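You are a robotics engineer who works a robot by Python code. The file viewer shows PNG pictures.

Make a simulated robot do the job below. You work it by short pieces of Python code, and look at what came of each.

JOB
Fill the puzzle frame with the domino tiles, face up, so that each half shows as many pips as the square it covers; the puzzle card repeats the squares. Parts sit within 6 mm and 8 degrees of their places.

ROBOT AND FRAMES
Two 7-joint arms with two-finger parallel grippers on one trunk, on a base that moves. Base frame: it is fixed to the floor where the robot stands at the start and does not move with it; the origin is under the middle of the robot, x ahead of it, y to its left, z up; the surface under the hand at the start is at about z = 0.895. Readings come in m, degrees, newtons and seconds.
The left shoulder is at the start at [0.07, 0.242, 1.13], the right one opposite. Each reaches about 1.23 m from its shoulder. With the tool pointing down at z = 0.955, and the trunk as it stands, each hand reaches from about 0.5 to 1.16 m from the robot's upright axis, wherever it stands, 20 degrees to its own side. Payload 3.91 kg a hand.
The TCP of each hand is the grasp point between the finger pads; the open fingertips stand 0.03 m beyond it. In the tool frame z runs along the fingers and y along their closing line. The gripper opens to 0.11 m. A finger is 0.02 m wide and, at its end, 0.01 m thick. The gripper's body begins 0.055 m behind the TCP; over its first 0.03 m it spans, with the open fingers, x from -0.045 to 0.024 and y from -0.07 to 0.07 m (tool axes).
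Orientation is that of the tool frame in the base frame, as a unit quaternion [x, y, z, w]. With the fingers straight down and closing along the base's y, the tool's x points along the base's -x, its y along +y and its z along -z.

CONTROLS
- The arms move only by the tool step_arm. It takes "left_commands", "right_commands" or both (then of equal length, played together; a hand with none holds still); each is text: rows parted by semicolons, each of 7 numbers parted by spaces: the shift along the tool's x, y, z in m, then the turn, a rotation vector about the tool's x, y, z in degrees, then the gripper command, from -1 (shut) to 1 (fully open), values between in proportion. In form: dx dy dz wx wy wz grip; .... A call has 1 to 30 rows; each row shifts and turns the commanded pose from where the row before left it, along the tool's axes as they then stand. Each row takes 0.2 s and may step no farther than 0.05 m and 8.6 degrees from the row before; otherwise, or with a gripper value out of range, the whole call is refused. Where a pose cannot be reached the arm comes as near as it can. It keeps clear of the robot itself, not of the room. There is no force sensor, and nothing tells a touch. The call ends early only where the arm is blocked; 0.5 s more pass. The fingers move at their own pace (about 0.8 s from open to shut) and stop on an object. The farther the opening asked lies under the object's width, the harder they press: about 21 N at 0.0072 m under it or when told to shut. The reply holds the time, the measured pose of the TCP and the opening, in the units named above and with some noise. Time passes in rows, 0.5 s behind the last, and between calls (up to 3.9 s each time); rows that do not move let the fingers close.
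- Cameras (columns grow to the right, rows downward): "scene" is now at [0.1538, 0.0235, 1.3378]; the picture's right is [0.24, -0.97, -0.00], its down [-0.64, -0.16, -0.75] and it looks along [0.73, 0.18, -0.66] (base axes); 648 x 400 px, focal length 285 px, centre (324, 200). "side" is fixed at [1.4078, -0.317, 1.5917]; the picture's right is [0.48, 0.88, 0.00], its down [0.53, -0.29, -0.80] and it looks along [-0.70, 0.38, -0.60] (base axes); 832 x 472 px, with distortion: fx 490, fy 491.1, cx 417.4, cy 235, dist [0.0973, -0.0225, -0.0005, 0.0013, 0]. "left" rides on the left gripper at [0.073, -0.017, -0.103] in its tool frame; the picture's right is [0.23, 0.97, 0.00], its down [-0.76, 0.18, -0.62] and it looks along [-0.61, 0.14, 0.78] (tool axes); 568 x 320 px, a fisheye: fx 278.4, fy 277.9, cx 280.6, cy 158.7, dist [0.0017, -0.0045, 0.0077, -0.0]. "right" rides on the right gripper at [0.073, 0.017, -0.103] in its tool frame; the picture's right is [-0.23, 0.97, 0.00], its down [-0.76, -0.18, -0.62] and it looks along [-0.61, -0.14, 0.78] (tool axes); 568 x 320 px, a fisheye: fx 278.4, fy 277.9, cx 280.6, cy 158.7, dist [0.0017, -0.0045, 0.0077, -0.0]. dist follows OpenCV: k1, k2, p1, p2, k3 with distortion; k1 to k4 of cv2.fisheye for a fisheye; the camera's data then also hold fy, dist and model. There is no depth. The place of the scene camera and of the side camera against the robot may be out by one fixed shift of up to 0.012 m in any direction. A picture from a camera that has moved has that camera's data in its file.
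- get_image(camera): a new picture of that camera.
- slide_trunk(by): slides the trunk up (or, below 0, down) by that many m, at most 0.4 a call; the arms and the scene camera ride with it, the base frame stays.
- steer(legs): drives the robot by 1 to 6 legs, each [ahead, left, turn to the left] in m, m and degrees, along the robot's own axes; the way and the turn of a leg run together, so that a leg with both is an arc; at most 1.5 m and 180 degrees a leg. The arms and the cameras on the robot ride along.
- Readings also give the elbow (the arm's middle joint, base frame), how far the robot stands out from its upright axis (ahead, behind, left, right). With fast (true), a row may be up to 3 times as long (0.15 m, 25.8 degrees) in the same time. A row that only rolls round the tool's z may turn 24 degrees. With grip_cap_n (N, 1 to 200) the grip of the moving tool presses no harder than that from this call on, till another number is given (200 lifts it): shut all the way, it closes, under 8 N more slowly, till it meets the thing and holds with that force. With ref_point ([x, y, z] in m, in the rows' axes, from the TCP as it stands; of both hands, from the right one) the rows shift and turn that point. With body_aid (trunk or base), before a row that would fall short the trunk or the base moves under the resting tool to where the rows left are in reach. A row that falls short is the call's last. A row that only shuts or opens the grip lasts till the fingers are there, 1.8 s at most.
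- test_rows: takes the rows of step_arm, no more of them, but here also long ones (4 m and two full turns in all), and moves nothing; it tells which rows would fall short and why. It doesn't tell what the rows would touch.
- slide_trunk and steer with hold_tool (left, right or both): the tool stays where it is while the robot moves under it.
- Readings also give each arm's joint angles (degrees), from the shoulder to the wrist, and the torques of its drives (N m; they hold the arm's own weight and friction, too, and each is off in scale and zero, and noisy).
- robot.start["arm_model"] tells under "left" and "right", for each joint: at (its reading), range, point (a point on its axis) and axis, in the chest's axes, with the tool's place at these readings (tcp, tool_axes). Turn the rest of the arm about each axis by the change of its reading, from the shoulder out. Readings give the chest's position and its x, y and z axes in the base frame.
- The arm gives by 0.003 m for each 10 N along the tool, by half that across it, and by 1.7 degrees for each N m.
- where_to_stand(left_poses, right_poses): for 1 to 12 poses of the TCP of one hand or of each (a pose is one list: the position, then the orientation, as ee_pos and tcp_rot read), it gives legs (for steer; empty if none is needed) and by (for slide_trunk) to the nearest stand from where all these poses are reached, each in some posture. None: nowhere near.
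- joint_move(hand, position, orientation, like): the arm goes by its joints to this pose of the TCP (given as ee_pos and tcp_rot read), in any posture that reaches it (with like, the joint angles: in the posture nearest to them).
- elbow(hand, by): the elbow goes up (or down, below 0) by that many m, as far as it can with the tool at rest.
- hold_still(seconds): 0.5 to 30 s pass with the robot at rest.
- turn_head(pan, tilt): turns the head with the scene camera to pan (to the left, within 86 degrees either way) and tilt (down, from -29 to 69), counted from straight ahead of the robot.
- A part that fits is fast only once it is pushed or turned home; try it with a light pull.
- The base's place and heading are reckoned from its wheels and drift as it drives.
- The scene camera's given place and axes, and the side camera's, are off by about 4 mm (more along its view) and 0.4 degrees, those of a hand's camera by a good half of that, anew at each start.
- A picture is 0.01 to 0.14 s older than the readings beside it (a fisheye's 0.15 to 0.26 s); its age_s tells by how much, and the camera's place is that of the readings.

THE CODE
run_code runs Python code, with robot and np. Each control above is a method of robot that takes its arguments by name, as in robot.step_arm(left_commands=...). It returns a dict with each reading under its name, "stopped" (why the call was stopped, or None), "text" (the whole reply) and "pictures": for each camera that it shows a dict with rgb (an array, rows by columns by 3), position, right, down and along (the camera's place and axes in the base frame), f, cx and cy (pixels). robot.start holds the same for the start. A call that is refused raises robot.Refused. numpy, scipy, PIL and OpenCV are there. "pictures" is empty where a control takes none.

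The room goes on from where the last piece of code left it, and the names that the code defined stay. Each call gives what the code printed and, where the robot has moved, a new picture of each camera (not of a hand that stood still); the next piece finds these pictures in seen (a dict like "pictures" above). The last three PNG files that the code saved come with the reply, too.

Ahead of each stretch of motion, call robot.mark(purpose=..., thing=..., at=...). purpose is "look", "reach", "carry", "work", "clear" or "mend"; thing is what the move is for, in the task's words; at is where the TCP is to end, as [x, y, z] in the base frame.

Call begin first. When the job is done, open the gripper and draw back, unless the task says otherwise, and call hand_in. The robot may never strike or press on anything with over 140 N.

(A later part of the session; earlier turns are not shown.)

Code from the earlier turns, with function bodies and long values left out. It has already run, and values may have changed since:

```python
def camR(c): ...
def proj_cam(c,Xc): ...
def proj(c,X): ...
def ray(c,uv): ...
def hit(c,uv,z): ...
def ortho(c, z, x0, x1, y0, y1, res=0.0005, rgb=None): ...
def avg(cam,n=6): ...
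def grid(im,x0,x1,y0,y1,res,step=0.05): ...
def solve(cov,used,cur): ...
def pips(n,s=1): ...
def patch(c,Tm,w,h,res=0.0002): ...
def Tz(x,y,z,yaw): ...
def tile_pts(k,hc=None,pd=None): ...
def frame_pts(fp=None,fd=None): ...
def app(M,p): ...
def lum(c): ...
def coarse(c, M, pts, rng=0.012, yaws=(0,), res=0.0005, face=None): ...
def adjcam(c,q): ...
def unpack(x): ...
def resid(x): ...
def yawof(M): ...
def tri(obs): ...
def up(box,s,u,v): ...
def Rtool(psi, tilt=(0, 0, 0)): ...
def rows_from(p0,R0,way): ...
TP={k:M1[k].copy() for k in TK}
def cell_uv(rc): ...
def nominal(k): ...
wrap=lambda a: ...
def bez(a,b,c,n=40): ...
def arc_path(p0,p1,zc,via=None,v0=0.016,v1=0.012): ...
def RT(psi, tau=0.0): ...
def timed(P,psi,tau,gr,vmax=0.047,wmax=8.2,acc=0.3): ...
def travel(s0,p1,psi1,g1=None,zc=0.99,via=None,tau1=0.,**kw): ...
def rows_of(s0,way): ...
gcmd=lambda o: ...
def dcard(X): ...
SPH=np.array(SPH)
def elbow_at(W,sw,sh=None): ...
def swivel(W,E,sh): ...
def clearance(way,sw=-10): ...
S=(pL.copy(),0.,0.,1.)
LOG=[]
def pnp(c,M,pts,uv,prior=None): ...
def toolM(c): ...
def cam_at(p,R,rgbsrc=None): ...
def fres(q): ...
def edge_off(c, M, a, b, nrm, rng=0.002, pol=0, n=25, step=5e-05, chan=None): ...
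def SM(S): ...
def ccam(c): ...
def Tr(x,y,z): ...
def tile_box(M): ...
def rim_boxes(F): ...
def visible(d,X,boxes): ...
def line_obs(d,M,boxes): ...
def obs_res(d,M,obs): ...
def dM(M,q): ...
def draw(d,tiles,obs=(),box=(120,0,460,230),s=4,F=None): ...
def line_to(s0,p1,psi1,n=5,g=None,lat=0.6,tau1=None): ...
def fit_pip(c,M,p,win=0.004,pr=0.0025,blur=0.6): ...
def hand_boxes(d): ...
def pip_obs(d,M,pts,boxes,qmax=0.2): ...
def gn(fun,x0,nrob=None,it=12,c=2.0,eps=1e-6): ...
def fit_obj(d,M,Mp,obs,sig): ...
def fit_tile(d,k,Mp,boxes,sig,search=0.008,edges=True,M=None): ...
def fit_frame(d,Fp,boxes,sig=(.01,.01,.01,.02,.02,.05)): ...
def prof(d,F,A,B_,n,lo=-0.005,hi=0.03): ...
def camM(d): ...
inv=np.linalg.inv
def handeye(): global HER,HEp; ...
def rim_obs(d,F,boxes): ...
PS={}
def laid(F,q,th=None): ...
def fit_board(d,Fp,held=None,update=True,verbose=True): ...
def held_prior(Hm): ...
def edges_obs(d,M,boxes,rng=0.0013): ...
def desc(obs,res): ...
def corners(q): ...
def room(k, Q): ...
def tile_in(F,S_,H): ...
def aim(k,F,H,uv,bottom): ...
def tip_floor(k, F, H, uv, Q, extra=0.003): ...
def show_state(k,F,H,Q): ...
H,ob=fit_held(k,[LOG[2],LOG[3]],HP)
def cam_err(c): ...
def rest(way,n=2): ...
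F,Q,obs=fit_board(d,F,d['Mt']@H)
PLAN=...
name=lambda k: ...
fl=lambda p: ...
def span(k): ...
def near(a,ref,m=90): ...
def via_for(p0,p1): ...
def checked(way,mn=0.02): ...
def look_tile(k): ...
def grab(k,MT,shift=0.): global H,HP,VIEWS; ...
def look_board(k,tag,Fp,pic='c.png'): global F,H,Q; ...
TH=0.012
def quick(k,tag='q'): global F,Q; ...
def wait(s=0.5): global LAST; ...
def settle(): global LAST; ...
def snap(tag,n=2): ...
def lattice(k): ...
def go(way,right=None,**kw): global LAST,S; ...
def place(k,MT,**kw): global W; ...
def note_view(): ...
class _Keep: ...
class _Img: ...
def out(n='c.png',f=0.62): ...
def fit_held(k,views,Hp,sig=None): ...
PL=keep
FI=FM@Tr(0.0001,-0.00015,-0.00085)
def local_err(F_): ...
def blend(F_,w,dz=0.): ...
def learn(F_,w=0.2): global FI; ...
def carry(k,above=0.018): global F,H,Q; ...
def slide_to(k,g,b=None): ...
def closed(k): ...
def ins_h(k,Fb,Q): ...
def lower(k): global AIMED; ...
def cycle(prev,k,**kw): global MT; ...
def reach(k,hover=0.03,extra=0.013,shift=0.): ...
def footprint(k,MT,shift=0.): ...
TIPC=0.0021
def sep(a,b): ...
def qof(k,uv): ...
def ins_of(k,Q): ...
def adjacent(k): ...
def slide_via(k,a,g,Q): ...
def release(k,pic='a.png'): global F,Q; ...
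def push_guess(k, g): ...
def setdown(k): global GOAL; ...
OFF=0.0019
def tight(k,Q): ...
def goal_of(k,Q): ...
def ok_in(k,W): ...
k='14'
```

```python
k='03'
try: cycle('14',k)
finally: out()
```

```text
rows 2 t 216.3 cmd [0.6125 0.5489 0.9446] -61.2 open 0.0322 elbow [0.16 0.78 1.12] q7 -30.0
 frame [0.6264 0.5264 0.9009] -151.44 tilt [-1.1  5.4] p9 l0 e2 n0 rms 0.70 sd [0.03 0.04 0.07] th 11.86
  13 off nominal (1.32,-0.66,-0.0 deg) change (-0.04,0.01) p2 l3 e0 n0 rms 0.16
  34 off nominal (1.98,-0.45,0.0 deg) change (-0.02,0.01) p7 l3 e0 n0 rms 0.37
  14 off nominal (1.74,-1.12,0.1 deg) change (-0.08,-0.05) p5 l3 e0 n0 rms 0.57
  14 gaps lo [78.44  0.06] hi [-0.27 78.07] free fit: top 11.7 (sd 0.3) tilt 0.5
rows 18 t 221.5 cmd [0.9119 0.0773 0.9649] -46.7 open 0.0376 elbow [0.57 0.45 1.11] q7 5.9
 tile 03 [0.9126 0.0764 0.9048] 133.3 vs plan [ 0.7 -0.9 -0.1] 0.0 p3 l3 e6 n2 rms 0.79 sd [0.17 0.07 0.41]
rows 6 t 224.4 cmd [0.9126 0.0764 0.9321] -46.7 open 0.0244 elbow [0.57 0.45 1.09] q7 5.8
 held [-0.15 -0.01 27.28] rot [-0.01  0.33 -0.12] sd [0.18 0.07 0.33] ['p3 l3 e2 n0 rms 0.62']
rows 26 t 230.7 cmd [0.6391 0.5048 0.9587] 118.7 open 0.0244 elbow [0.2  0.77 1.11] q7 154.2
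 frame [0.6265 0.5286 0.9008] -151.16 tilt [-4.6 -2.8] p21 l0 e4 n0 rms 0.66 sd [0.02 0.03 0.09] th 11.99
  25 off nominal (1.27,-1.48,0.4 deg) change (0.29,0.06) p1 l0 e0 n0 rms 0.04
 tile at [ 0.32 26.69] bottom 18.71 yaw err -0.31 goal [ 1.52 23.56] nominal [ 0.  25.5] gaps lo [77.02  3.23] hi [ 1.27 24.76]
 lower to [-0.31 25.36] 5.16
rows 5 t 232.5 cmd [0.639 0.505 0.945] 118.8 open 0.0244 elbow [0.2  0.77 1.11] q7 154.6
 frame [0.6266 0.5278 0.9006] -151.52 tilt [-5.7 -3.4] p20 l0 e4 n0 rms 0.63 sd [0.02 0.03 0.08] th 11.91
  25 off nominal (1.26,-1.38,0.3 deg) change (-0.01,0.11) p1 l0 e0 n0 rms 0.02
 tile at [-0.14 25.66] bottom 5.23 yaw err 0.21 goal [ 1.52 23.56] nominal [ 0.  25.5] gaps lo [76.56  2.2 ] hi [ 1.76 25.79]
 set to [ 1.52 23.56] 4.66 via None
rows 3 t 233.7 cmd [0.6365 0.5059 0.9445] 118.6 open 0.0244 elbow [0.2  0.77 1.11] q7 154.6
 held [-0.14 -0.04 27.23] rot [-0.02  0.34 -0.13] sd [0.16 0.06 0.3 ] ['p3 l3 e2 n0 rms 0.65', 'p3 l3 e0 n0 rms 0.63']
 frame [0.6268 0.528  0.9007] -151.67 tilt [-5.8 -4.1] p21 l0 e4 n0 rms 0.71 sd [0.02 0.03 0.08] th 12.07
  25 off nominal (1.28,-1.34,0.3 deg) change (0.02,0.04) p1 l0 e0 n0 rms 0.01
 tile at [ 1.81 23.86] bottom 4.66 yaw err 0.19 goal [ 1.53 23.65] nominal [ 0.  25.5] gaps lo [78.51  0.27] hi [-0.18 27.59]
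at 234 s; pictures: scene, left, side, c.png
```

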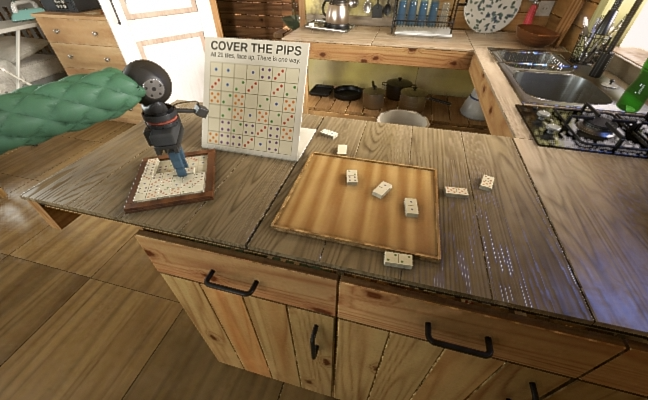

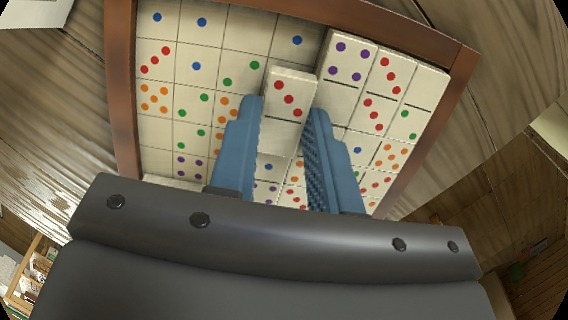

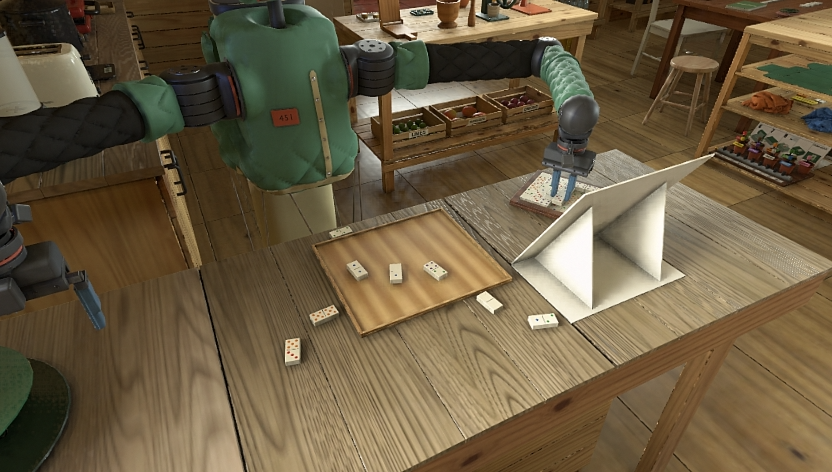

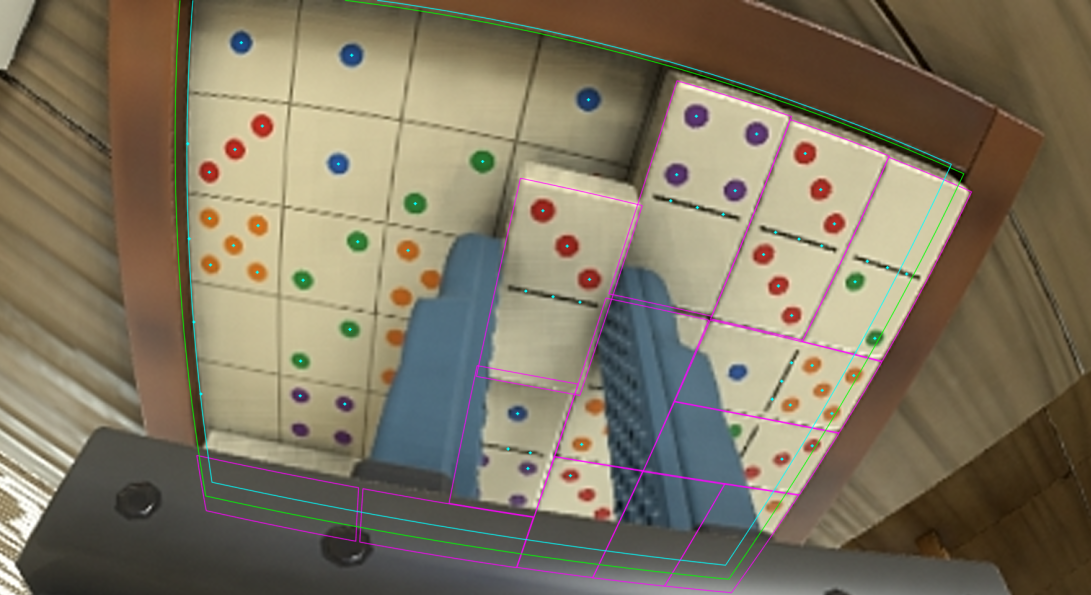

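```python
k='24'
try: cycle('03',k)
finally: out()
```

```text
rows 2 t 235.4 cmd [0.6365 0.5059 0.9445] 118.6 open 0.0326 elbow [0.2  0.77 1.11] q7 154.6
 frame [0.6266 0.5282 0.9011] -151.68 tilt [-0.8 -4.2] p19 l0 e4 n0 rms 0.68 sd [0.02 0.03 0.08] th 12.09
  25 off nominal (1.30,-1.44,0.3 deg) change (0.02,-0.10) p2 l0 e0 n0 rms 0.60
  04 off nominal (1.30,-1.10,0.2 deg) change (-0.06,0.04) p4 l3 e0 n0 rms 0.55
  14 off nominal (1.88,-0.97,0.4 deg) change (0.07,-0.03) p1 l3 e0 n0 rms 0.24
  03 off nominal (1.83,-1.57,0.3 deg) change (0.02,0.07) p3 l3 e0 n0 rms 0.37
  03 gaps lo [78.53  0.32] hi [-0.14 27.52] free fit: top 11.8 (sd 1.3) tilt 0.4
rows 19 t 240.8 cmd [0.7248 0.0886 0.9711] 11.6 open 0.0383 elbow [0.52 0.55 1.09] q7 82.7
 tile 24 [0.7263 0.0868 0.9108] -168.3 vs plan [ 1.5 -1.8 -0.2] 0.2 p6 l3 e6 n2 rms 0.58 sd [0.12 0.04 0.27]
rows 6 t 244.1 cmd [0.7263 0.0868 0.9381] 11.7 open 0.0246 elbow [0.51 0.55 1.08] q7 82.4
 held [ 0.02 -0.09 27.52] rot [ 0.16 -0.09 -0.04] sd [0.13 0.04 0.23] ['p6 l3 e2 n2 rms 0.38']
rows 25 t 249.9 cmd [0.6418 0.5778 0.9589] -151.4 open 0.0246 elbow [0.18 0.78 1.11] q7 -123.8
 frame [0.626  0.5267 0.9008] -151.75 tilt [-0.3  1.6] p20 l0 e4 n0 rms 0.86 sd [0.03 0.04 0.09] th 11.83
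  14 off nominal (1.83,-1.09,0.3 deg) change (-0.05,-0.12) p1 l1 e0 n0 rms 0.31
 tile at [-38.05 -37.65] bottom 18.53 yaw err 0.30 goal [-35.78 -38.97] nominal [-38.2 -38.2] gaps lo [26.15  1.39] hi [  2.37 101.6 ]
 lower to [-37.58 -37.14] 4.82
rows 5 t 251.5 cmd [0.6418 0.5776 0.9449] -151.6 open 0.0246 elbow [0.17 0.77 1.11] q7 -124.2
 frame [0.626  0.5273 0.9008] -151.35 tilt [-2.1  2.4] p19 l0 e4 n0 rms 0.78 sd [0.03 0.04 0.08] th 11.88
  14 off nominal (1.76,-1.16,0.1 deg) change (-0.07,-0.08) p2 l3 e0 n0 rms 0.85
 tile at [-38.05 -36.63] bottom 4.54 yaw err -0.25 goal [-35.84 -38.97] nominal [-38.2 -38.2] gaps lo [26.15  2.43] hi [  2.31 100.58]
 set to [-35.84 -38.97] 4.32 via None
rows 3 t 252.7 cmd [0.6389 0.5786 0.9447] -151.4 open 0.0246 elbow [0.17 0.78 1.11] q7 -124.3
 held [ 0.01 -0.1  27.55] rot [ 0.23 -0.12 -0.04] sd [0.1  0.03 0.18] ['p6 l3 e2 n2 rms 0.40', 'p6 l3 e0 n0 rms 0.50']
 frame [0.6259 0.5271 0.9002] -151.14 tilt [-2.9  3. ] p22 l0 e4 n0 rms 0.82 sd [0.03 0.04 0.08] th 11.90
 tile at [-36.33 -38.83] bottom 4.89 yaw err -0.26 goal [-35.82 -38.97] nominal [-38.2 -38.2] gaps lo [27.87  0.21] hi [  0.62 102.78]
at 253 s; pictures: scene, left, side, c.png
```

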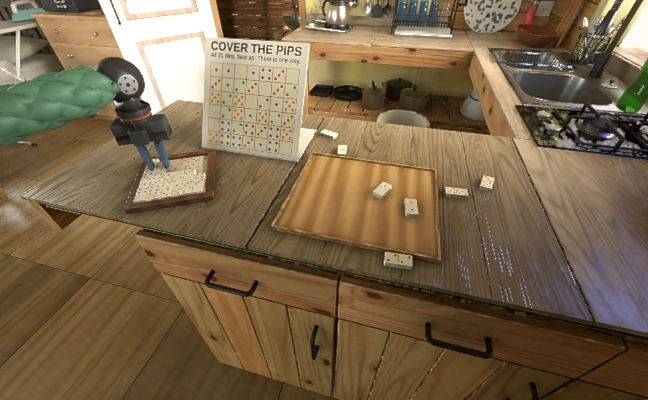

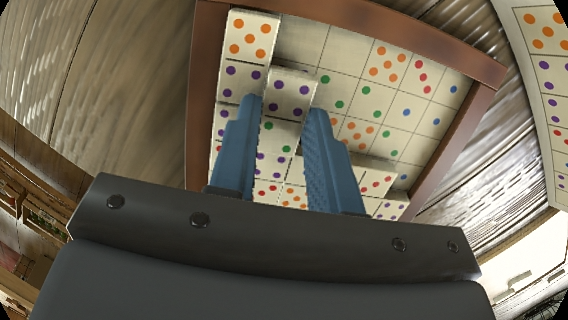

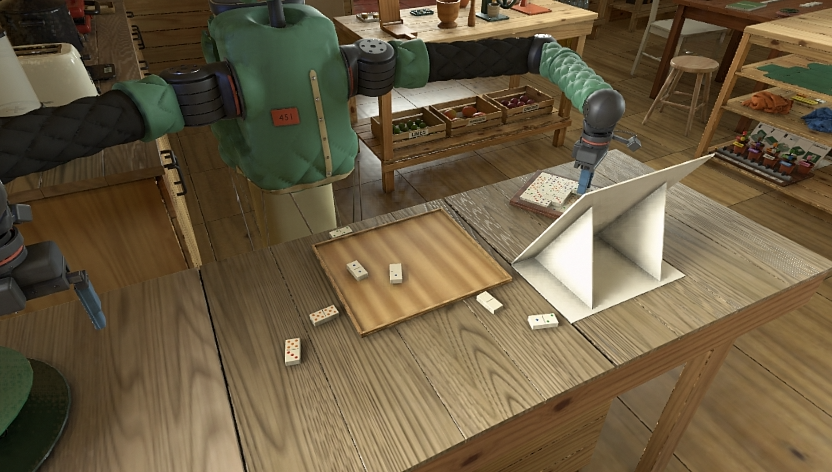

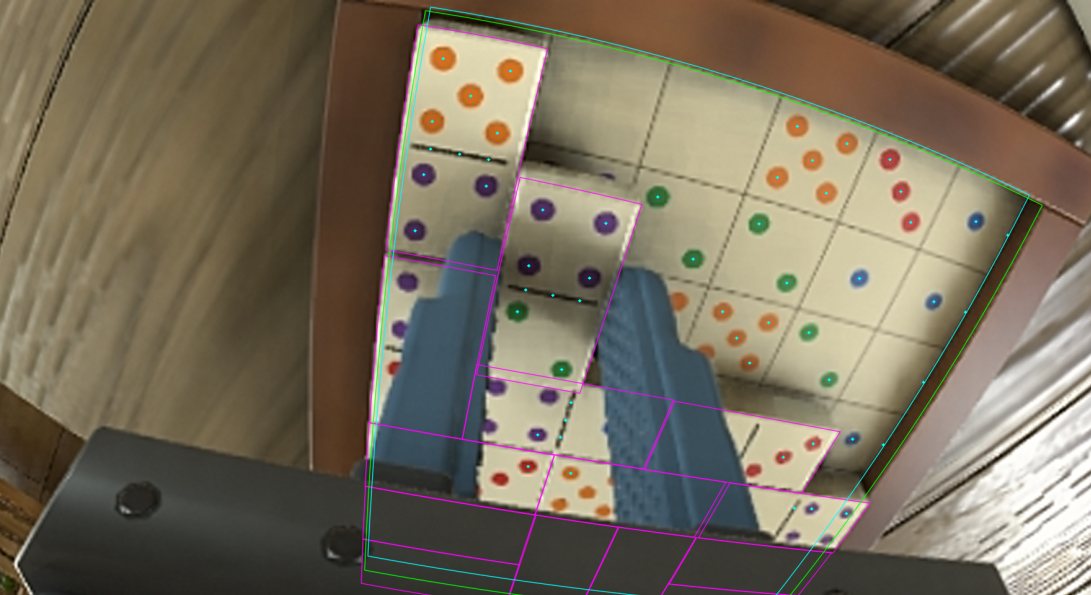

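```python
k='55'
try: cycle('24',k)
finally: out()
```

```text
rows 2 t 254.2 cmd [0.6389 0.5786 0.9447] -151.4 open 0.0321 elbow [0.17 0.78 1.11] q7 -124.3
 frame [0.6259 0.5269 0.9007] -151.19 tilt [-2.8  2.5] p19 l0 e4 n0 rms 0.71 sd [0.03 0.04 0.08] th 11.92
  45 off nominal (1.79,-0.42,0.0 deg) change (0.07,-0.13) p8 l3 e0 n0 rms 0.58
  14 off nominal (1.80,-1.15,0.2 deg) change (0.01,0.02) p4 l3 e0 n0 rms 0.50
  24 off nominal (1.86,-0.75,-0.2 deg) change (-0.06,-0.17) p6 l3 e0 n0 rms 0.57
  24 gaps lo [27.81  0.14] hi [  0.68 102.95] free fit: top 11.8 (sd 0.3) tilt 0.5
rows 22 t 260.2 cmd [ 0.7312 -0.1621  0.9655] -86.6 open 0.0373 elbow [0.61 0.33 1.1 ] q7 -5.5
 tile 55 [ 0.733  -0.1633  0.9047] -86.3 vs plan [ 1.8 -1.2 -0.7] 0.3 p10 l3 e6 n2 rms 0.58 sd [0.11 0.03 0.24]
rows 6 t 263.1 cmd [ 0.733  -0.1633  0.932 ] -86.3 open 0.0245 elbow [0.6  0.33 1.08] q7 -5.5
 held [-0.18 -0.08 27.11] rot [ 0.02 -0.3  -0.3 ] sd [0.13 0.04 0.23] ['p9 l3 e2 n2 rms 0.47']
rows 21 t 268.1 cmd [0.6486 0.5391 0.9584] -61.1 open 0.0245 elbow [0.19 0.77 1.12] q7 -29.9
 frame [0.6272 0.5261 0.8997] -151.20 tilt [-0.5 -0. ] p5 l0 e3 n0 rms 0.58 sd [0.04 0.06 0.12] th 11.87
  34 off nominal (2.12,-0.44,0.1 deg) change (-0.01,-0.05) p1 l0 e0 n0 rms 0.01
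 tile at [-24.93  -0.95] bottom 19.63 yaw err -0.24 goal [-23.37  -1.4 ] nominal [-25.5   0. ] gaps lo [51.77  0.54] hi [ 1.65 52.4 ]
 lower to [-25.17   0.41] 5.35
rows 5 t 269.7 cmd [0.6488 0.5388 0.9446] -61.0 open 0.0245 elbow [0.2  0.77 1.11] q7 -29.9
 frame [0.627  0.5267 0.9002] -151.07 tilt [-1.6  1. ] p5 l0 e3 n0 rms 0.68 sd [0.03 0.04 0.1 ] th 11.99
  34 off nominal (2.05,-0.42,0.1 deg) change (-0.07,0.02) p1 l0 e0 n0 rms 0.01
 tile at [-24.87   0.12] bottom 5.29 yaw err -0.27 goal [-23.35  -1.4 ] nominal [-25.5   0. ] gaps lo [51.83  1.57] hi [ 1.61 51.33]
 set to [-23.35  -1.4 ] 4.84 via None
rows 3 t 270.9 cmd [0.6466 0.5395 0.9442] -61.0 open 0.0245 elbow [0.19 0.77 1.12] q7 -29.4
 held [-0.16 -0.07 27.05] rot [ 0.04 -0.25 -0.29] sd [0.1  0.03 0.18] ['p9 l3 e2 n2 rms 0.59', 'p9 l3 e0 n0 rms 0.44']
 frame [0.6257 0.5268 0.9002] -151.49 tilt [-2.7  1. ] p4 l0 e3 n0 rms 0.78 sd [0.05 0.06 0.12] th 11.93
  34 off nominal (2.00,-0.42,0.0 deg) change (-0.05,0.00) p2 l0 e0 n0 rms 0.39
 tile at [-24.36  -1.1 ] bottom 4.94 yaw err 0.24 goal [-23.35  -1.4 ] nominal [-25.5   0. ] gaps lo [52.34  0.35] hi [ 1.11 52.55]
at 271 s; pictures: scene, left, side, c.png
```

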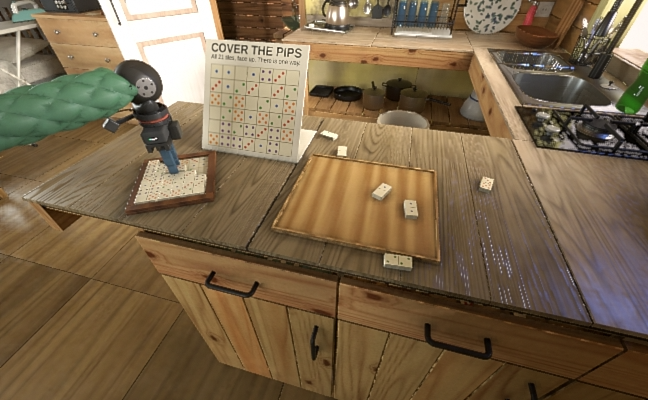

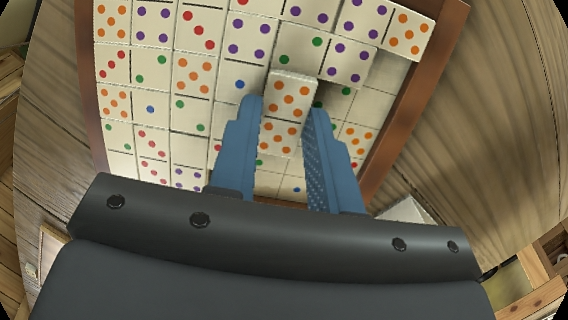

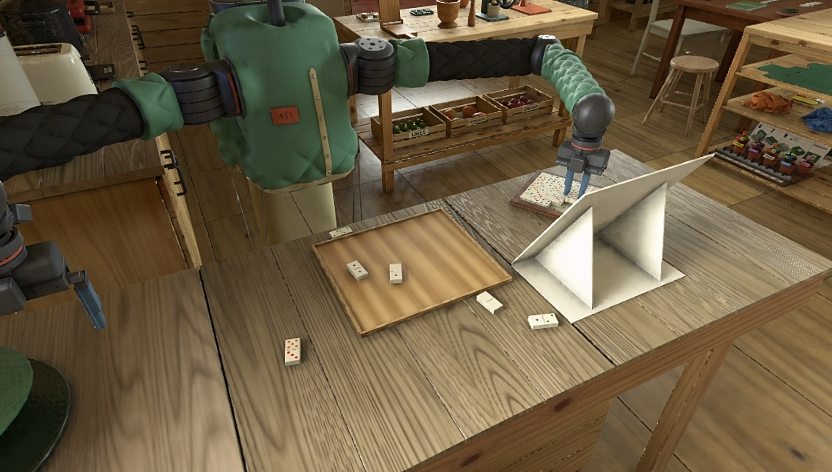

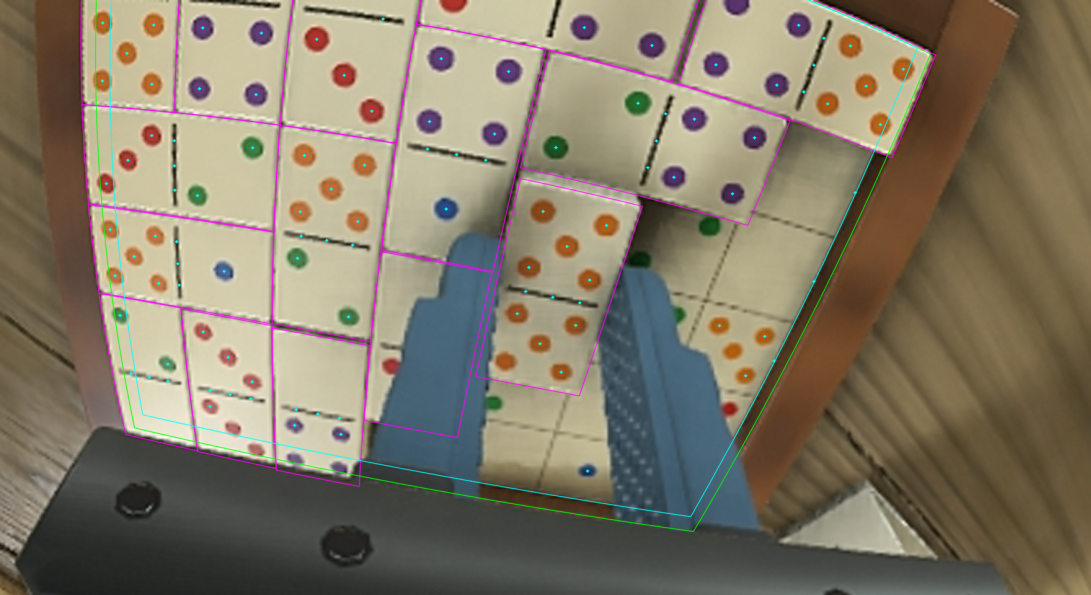

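```python
note_view(); release('55'); k='22'; MT=reach(k,extra=0.011); footprint(k,MT)
```

```text
rows 2 t 272.4 cmd [0.6466 0.5395 0.9442] -61.0 open 0.0323 elbow [0.19 0.77 1.11] q7 -29.4
 frame [0.6267 0.5269 0.9003] -151.51 tilt [-3.3  0.4] p3 l0 e3 n0 rms 0.72 sd [0.04 0.05 0.1 ] th 11.86
  14 off nominal (1.77,-1.11,0.2 deg) change (-0.01,-0.04) p4 l3 e0 n0 rms 0.45
  24 off nominal (1.77,-0.76,-0.1 deg) change (-0.02,-0.05) p6 l3 e0 n0 rms 0.39
  55 off nominal (2.07,-1.38,0.3 deg) change (0.93,-0.29) p10 l3 e0 n0 rms 0.49
  55 gaps lo [53.27  0.12] hi [ 0.14 52.83] free fit: top 12.0 (sd 0.3) tilt 0.2
rows 18 t 277.6 cmd [ 0.4976 -0.0379  0.9655] 2.7 open 0.0613 elbow [0.57 0.46 1.1 ] q7 106.5
 tile 22 [ 0.5009 -0.0401  0.9043] -86.8 vs plan [ 3.4 -2.1 -1.2] 0.5 p4 l3 e8 n4 rms 0.46 sd [0.04 0.12 0.24]
at 278 s; pictures: scene, left, side, b.png
```

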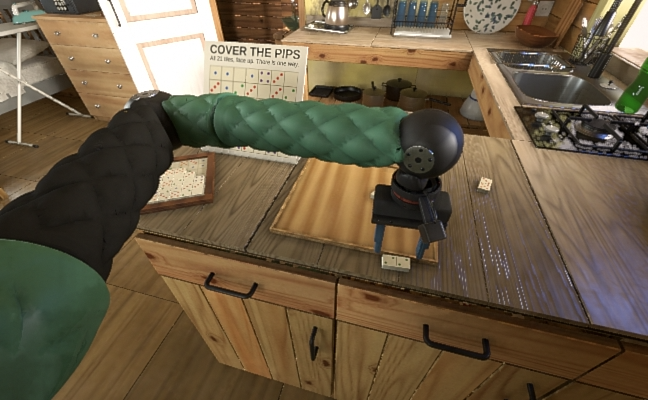

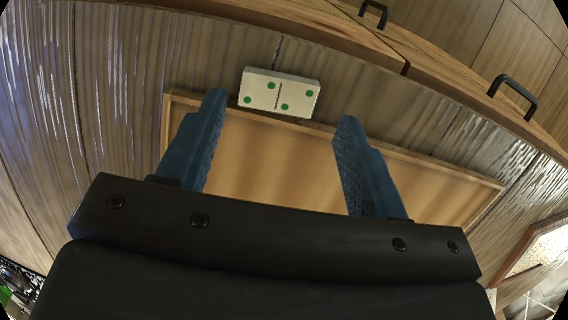

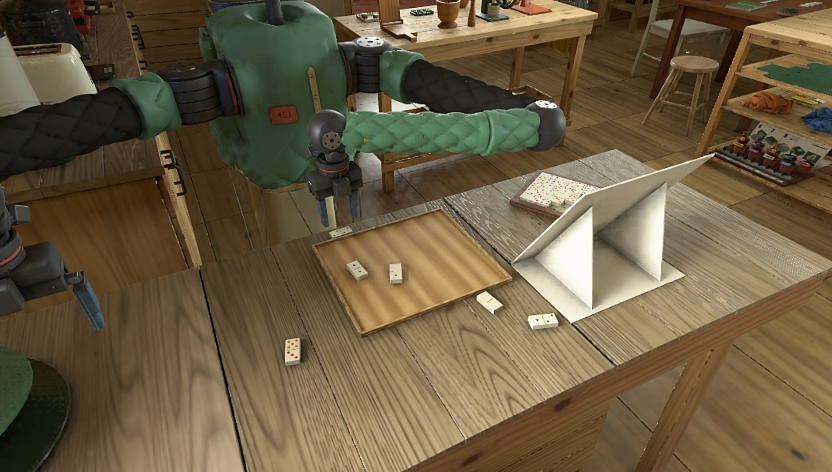

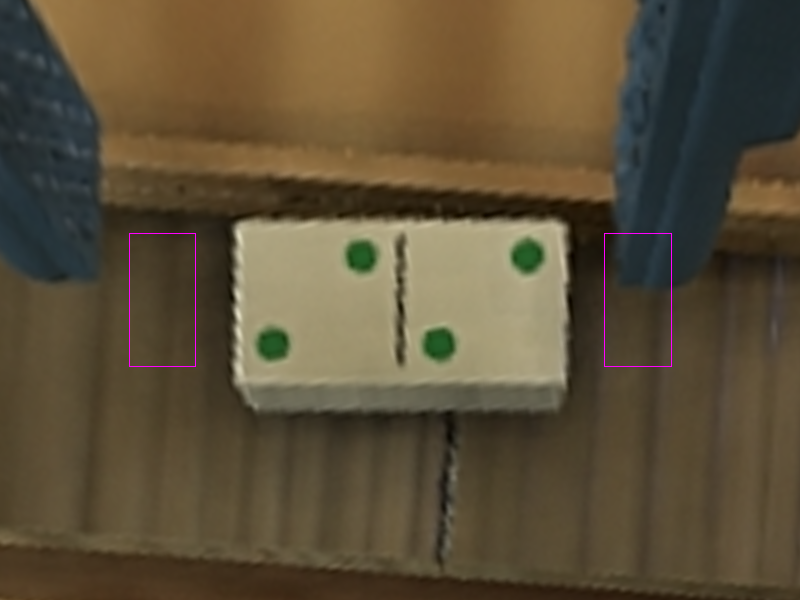

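```python
try: place(k,MT)
finally: out()
```

```text
rows 6 t 280.6 cmd [ 0.5009 -0.0401  0.9316] 3.2 open 0.0494 elbow [0.56 0.46 1.08] q7 106.2
 held [ 0.02 -0.11 26.89] rot [ 0.09 -0.05 -0.06] sd [0.03 0.1  0.18] ['p4 l3 e4 n1 rms 0.35']
rows 19 t 285.3 cmd [0.6708 0.5509 0.9581] 28.6 open 0.0494 elbow [0.21 0.76 1.11] q7 58.3
 frame [0.6259 0.5277 0.9008] -151.52 tilt [1.4 1. ] p4 l0 e5 n0 rms 1.10 sd [0.05 0.04 0.16] th 11.86
  03 off nominal (1.80,-1.75,0.3 deg) change (0.01,-0.04) p1 l2 e0 n0 rms 0.09
 tile at [-50.44   1.09] bottom 18.50 yaw err 0.05 goal [-48.58  -1.4 ] nominal [-51.   0.] gaps lo [26.26  2.49] hi [ 1.93 50.36]
 lower to [-50.41   0.49] 5.54
rows 5 t 287.1 cmd [0.6707 0.551  0.9448] 28.6 open 0.0494 elbow [0.21 0.77 1.11] q7 58.3
 frame [0.6273 0.5273 0.9002] -151.55 tilt [0.4 0.9] p6 l0 e5 n0 rms 1.08 sd [0.04 0.04 0.13] th 11.91
  03 off nominal (1.79,-1.80,0.1 deg) change (-0.01,-0.05) p2 l2 e0 n0 rms 0.30
 tile at [-49.33  -0.02] bottom 5.69 yaw err 0.06 goal [-48.54  -1.4 ] nominal [-51.   0.] gaps lo [27.37  1.4 ] hi [ 0.89 51.47]
 set to [-48.54  -1.4 ] 5.06 via None
rows 3 t 288.3 cmd [0.669  0.5518 0.9442] 28.6 open 0.0494 elbow [0.21 0.77 1.11] q7 58.2
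 held [ 0.03 -0.11 26.83] rot [ 0.06 -0.1  -0.08] sd [0.02 0.07 0.13] ['p4 l3 e4 n1 rms 0.42', 'p4 l3 e0 n0 rms 0.35']
 frame [0.6269 0.5274 0.9001] -151.59 tilt [-1.2  0.3] p7 l0 e5 n0 rms 0.88 sd [0.05 0.05 0.14] th 12.02
 tile at [-48.64  -1.24] bottom 5.21 yaw err 0.09 goal [-48.47  -1.4 ] nominal [-51.   0.] gaps lo [28.06  0.21] hi [ 0.26 52.69]
at 289 s; pictures: scene, left, side, c.png
```

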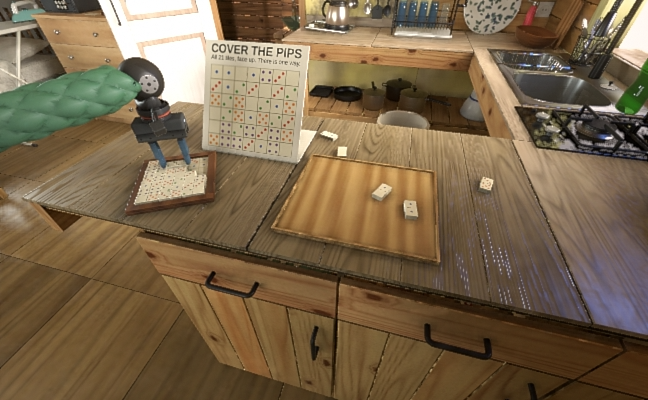

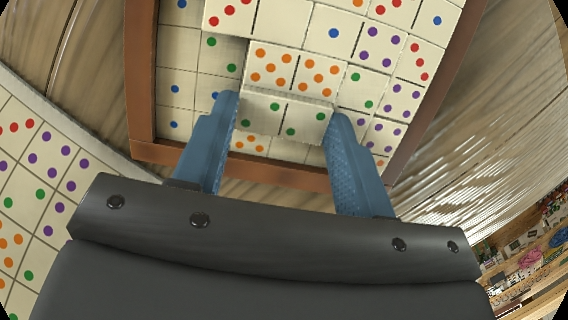

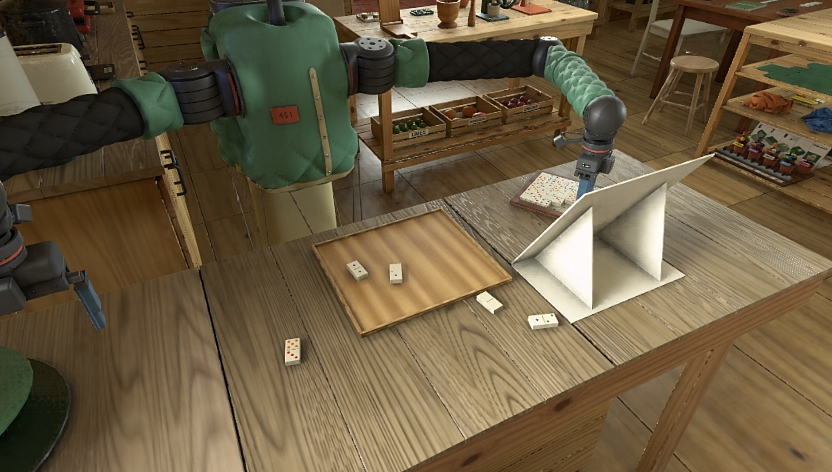

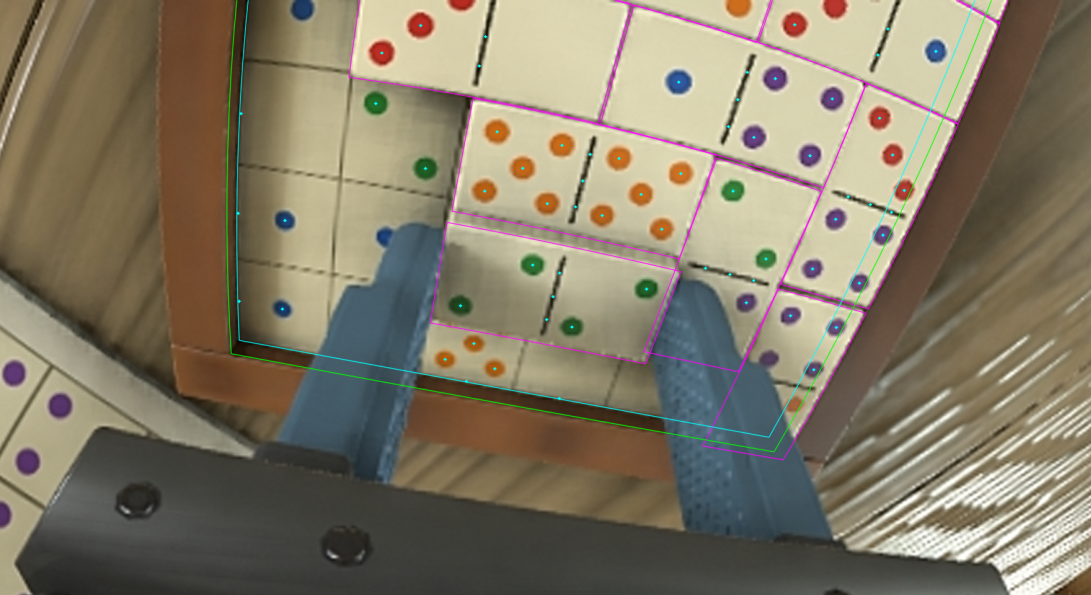

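```python
note_view(); release('22'); k='00'
tgt=TP[k][:3,3]+[0,0,0.06]
for via in [via_for(S[0],tgt),(0.66,0.12),(0.66,0.08)]:
    print(via,clearance(travel(S,tgt,8.5,0.,zc=0.99,via=via),-10))
_via_for=via_for
def via_for(p0,p1):
    far=p0 if p0[1]<p1[1] else p1
    if far[0]>0.8 and far[1]>0.11: return (0.66,0.11)
    return _via_for(p0,p1)
MT=reach(k); out('b.png',0.7)
d=ccam(LOG[-1]); M12,ob,rs,sd=fit_tile(d,'12',TP['12'],hand_boxes(d),[.01,.01,.001,.003,.003,.1],search=0.006); print(M12[:3,3],yawof(M12),desc(ob,rs),TP['12'][:3,3])
```

```text
rows 2 t 289.6 cmd [0.669  0.5518 0.9442] 28.6 open 0.0575 elbow [0.21 0.77 1.11] q7 58.2
 frame [0.6268 0.5274 0.8997] -151.59 tilt [-0.7  1.2] p6 l0 e5 n0 rms 0.82 sd [0.05 0.04 0.14] th 11.97
  24 off nominal (1.93,-0.88,-0.1 deg) change (-0.03,-0.05) p2 l3 e0 n0 rms 0.11
  55 off nominal (2.24,-1.44,0.3 deg) change (-0.01,0.03) p10 l3 e0 n0 rms 0.49
  22 off nominal (2.18,-1.29,0.1 deg) change (-0.18,-0.05) p4 l3 e0 n0 rms 0.69
  22 gaps lo [27.88  0.31] hi [ 0.42 52.74] free fit: top 12.2 (sd 0.2) tilt 0.6
(0.66, 0.2) (0.027, 0.06)
(0.66, 0.12) (0.027, 0.06)
(0.66, 0.08) (0.027, 0.06)
rows 17 t 294.7 cmd [0.8525 0.1385 0.9649] 8.5 open 0.0374 elbow [0.53 0.53 1.11] q7 63.8
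 tile 00 [0.8553 0.1382 0.9049] 8.3 vs plan [ 2.8 -0.3  0. ] -0.2 p0 l3 e6 n2 rms 0.22 sd [0.35 0.16 0.69]
[0.9416 0.1919 0.9047] 69.64112460342527 p0 l0 e0 n3 rms 0.11 [0.9417 0.199  0.9047]
at 295 s; pictures: scene, left, side, b.png
```

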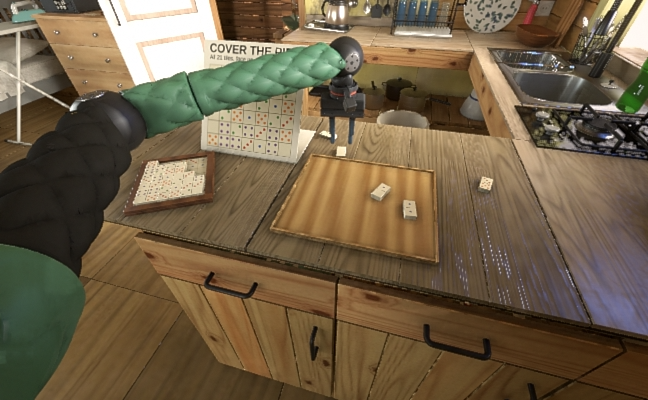

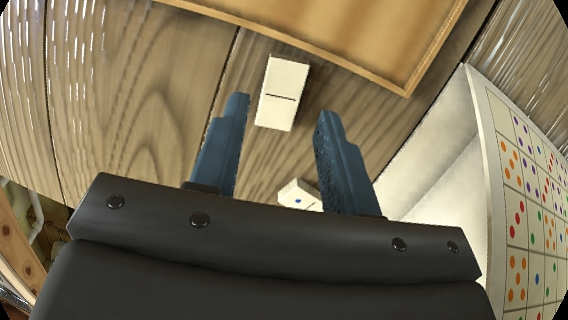

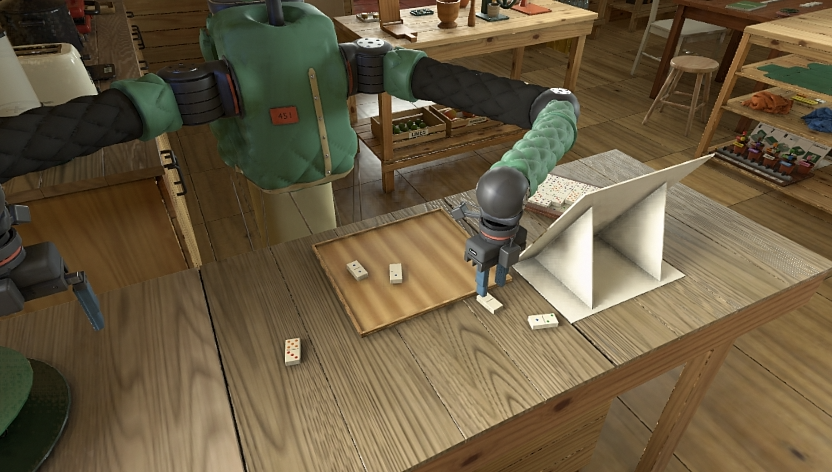

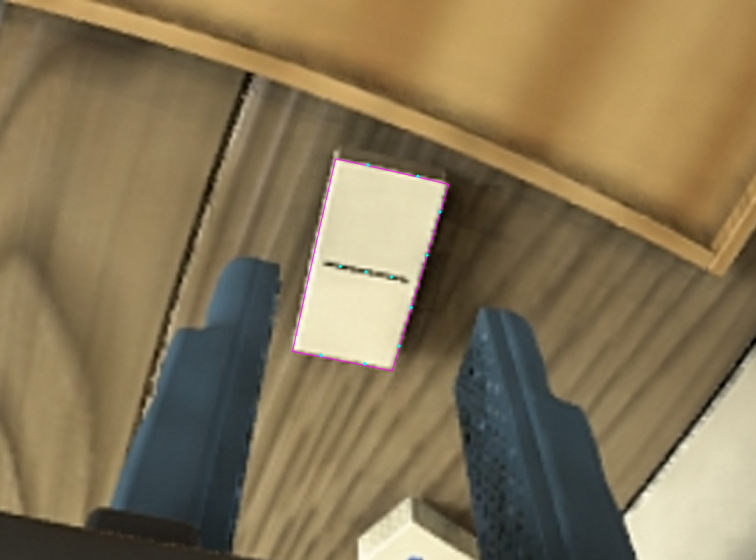

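```python
try: place(k,MT)
finally: out()
```

```text
rows 6 t 297.8 cmd [0.8553 0.1382 0.9322] 8.3 open 0.0244 elbow [0.53 0.53 1.09] q7 63.6
 held [ 1.38 -0.09 27.63] rot [-0.03  0.1   0.07] sd [0.25 0.13 0.43] ['p0 l3 e2 n2 rms 0.41']
rows 17 t 302.1 cmd [0.682  0.584  0.9587] -61.5 open 0.0244 elbow [0.21 0.77 1.12] q7 -36.0
 frame [0.6268 0.5263 0.899 ] -151.49 tilt [-1.9  2.8] p3 l0 e1 n0 rms 1.07 sd [0.03 0.06 0.1 ] th 12.02
 tile at [-75.96 -25.61] bottom 20.00 yaw err 0.04 goal [-75.1  -26.75] nominal [-76.5 -25.5] gaps lo [0.74 1.25] hi [ 2.12 77.06]
  frame seen far from its mean [-0.2278 -0.8069  2.002 ]
 lower to [-75.74 -24.95] 7.80
rows 5 t 303.6 cmd [0.6821 0.5834 0.946 ] -61.5 open 0.0244 elbow [0.21 0.77 1.12] q7 -36.0
 frame [0.6265 0.5263 0.8999] -151.48 tilt [-2.5  3.3] p4 l0 e1 n0 rms 0.76 sd [0.03 0.04 0.08] th 11.97
 tile at [-76.03 -24.95] bottom 6.40 yaw err 0.01 goal [-75.1  -26.74] nominal [-76.5 -25.5] gaps lo [0.67 1.89] hi [ 2.18 76.4 ]
Traceback (most recent call last):
  File "code52", line 2, in <module>
    try: place(k,MT)
         ~~~~~^^^^^^
  File "code29", line 9, in place
    assert ok_in(k,W),'not as aimed'
           ~~~~~^^^^^
AssertionError: not as aimed
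at 304 s; pictures: scene, left, side, c.png
```

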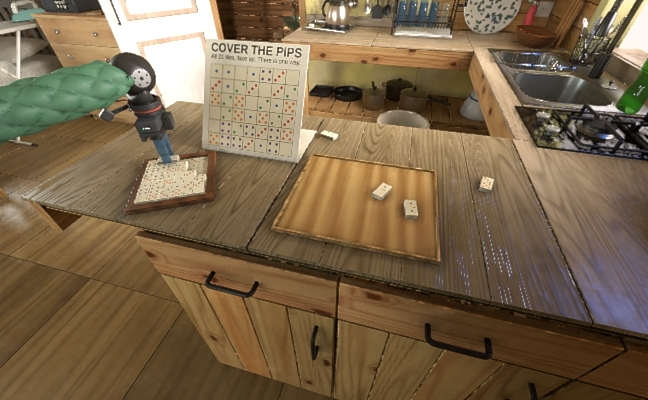

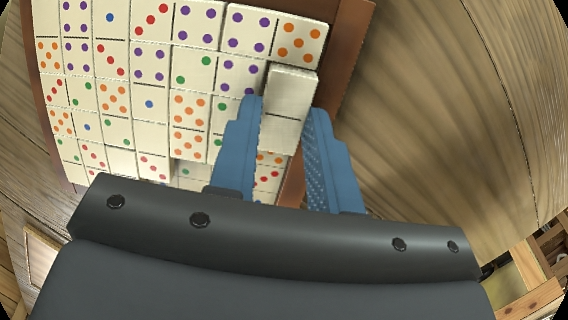

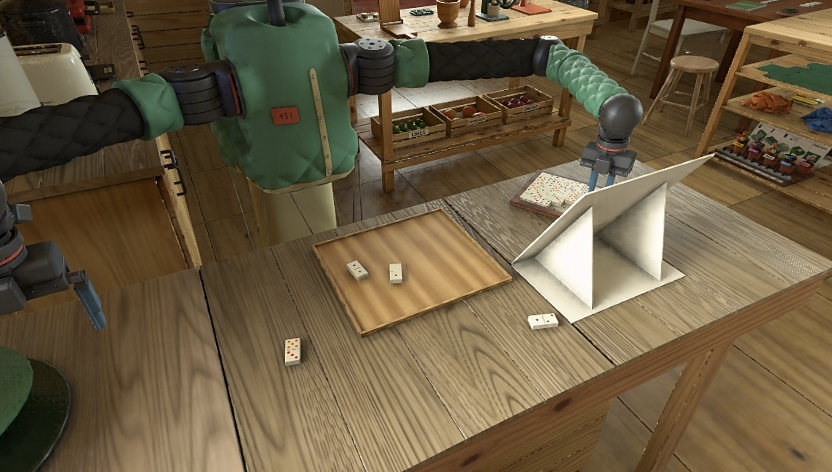

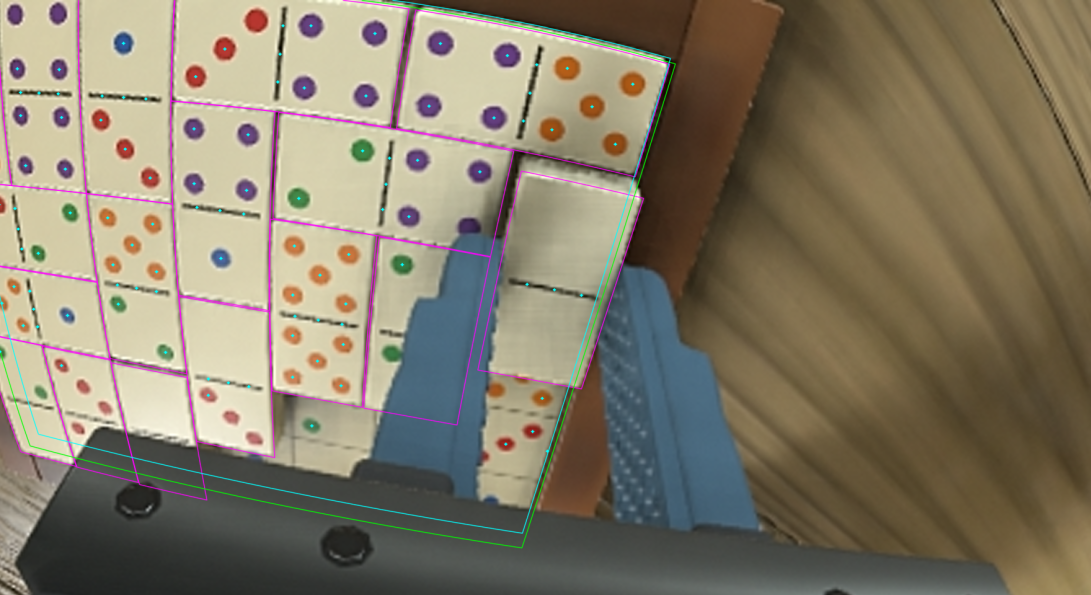

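```python
def blend(F_,w,dz=0.):
    e,dy=local_err(F_); e=e+[0,0,dz]; w=np.full(3,float(w))
    if np.abs(e[:2]).max()>0.0018: print('  frame seen far from its mean',e*1000); w[:2]=0.9
    tip=app(SM(S),[0,0,.03]); pl=app(inv(FI),tip)+w*e; B_=Tz(0,0,0,np.radians(yawof(FI)+0.5*dy)); B_[:3,3]=tip-B_[:3,:3]@pl; return B_
try: W=setdown(k)
finally: out()
# plan for tile 1-2 beside the card (no motion)
def pose12(psi,tau,M,depth=0.0,h=0.):
    R=RT(psi,tau); return M[:3,3]+[0,0,h-depth]-0.03*R[:,2]
def clear_parts(p,psi,tau,sw):
    R=RT(psi,tau); X=SPH[:,:3]@R.T+p; dd=dcard(X)-SPH[:,3]; i=dd.argmin()
    gy=min((0.298-x[1]-r) for x,r in zip(X,SPH[:,3]))
    return '%.3f at %s arm %.3f gusset %.3f'%(dd[i],SPH[i,:3],clearance([(p,psi,tau,0)],sw)[1],gy)
for psi in(70.9,-109.1):
    for lean in(10,15,20,25,30):
        tau=lean if RT(psi,lean)[1,2]>0 else -lean
        for h in(0,0.03):
            p=pose12(psi,tau,TP['12'],0,0)-h*RT(psi,tau)[:,2]
            print(psi,tau,h,clear_parts(p,psi,tau,-5),[clearance([(p,psi,tau,0)],s_)[1] for s_ in(15,35,55)])
```

```text
set to [-75.1  -26.74] 4.26 via None
rows 6 t 305.4 cmd [0.6804 0.5847 0.944 ] -61.5 open 0.0244 elbow [0.21 0.77 1.12] q7 -36.1
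 held [ 1.36 -0.09 27.64] rot [-0.03  0.11  0.07] sd [0.24 0.13 0.43] ['p0 l3 e2 n2 rms 0.43', 'p0 l3 e0 n0 rms 0.17']
 frame [0.6264 0.5265 0.8993] -151.44 tilt [-3.8  2.4] p3 l0 e0 n0 rms 0.81 sd [0.05 0.08 0.12] th 12.09
 tile at [-75.31 -26.65] bottom 4.84 yaw err -0.03 goal [-75.1  -26.69] nominal [-76.5 -25.5] gaps lo [1.39 0.14] hi [ 1.39 78.1 ]
70.9 -10 0 0.028 at [ 0.    0.05 -0.1 ] arm -0.007 gusset 0.061 [-0.0, 0.009, 0.019]
70.9 -10 0.03 0.027 at [ 0.    0.05 -0.1 ] arm 0.007 gusset 0.066 [0.013, 0.021, 0.03]
70.9 -15 0 0.037 at [ 0.    0.05 -0.1 ] arm 0.005 gusset 0.071 [0.013, 0.024, 0.035]
70.9 -15 0.03 0.037 at [ 0.     0.05  -0.075] arm 0.020 gusset 0.078 [0.028, 0.038, 0.049]
70.9 -20 0 0.045 at [ 0.     0.05  -0.075] arm 0.016 gusset 0.071 [0.025, 0.037, 0.051]
70.9 -20 0.03 0.046 at [ 0.     0.05  -0.075] arm 0.032 gusset 0.081 [0.041, 0.053, 0.066]
70.9 -25 0 0.051 at [ 0.     0.05  -0.075] arm 0.024 gusset 0.071 [0.035, 0.049, 0.064]
70.9 -25 0.03 0.056 at [ 0.     0.05  -0.075] arm 0.042 gusset 0.083 [0.053, 0.067, 0.082]
70.9 -30 0 0.058 at [ 0.     0.05  -0.075] arm 0.032 gusset 0.071 [0.044, 0.06, 0.077]
70.9 -30 0.03 0.066 at [ 0.     0.05  -0.075] arm 0.050 gusset 0.085 [0.063, 0.079, 0.096]
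-109.1 10 0 0.028 at [ 0.   -0.05 -0.1 ] arm -0.007 gusset 0.014 [-0.0, 0.009, 0.019]
-109.1 10 0.03 0.022 at [ 0.08  -0.018 -0.112] arm 0.007 gusset 0.019 [0.013, 0.021, 0.03]
-109.1 15 0 0.032 at [ 0.08  -0.018 -0.112] arm 0.005 gusset 0.027 [0.013, 0.024, 0.035]
-109.1 15 0.03 0.017 at [ 0.08  -0.018 -0.112] arm 0.020 gusset 0.034 [0.028, 0.038, 0.049]
-109.1 20 0 0.030 at [ 0.08  -0.018 -0.112] arm 0.016 gusset 0.040 [0.025, 0.037, 0.051]
-109.1 20 0.03 0.019 at [ 0.08  -0.018 -0.112] arm 0.032 gusset 0.050 [0.041, 0.053, 0.066]
-109.1 25 0 0.031 at [ 0.08  -0.018 -0.112] arm 0.024 gusset 0.053 [0.035, 0.049, 0.064]
-109.1 25 0.03 0.026 at [ 0.08  -0.018 -0.112] arm 0.042 gusset 0.065 [0.053, 0.067, 0.082]
-109.1 30 0 0.036 at [ 0.08  -0.018 -0.112] arm 0.032 gusset 0.067 [0.044, 0.06, 0.077]
-109.1 30 0.03 0.038 at [ 0.08  -0.018 -0.112] arm 0.050 gusset 0.081 [0.063, 0.079, 0.096]
at 306 s; pictures: scene, side, c.png
```

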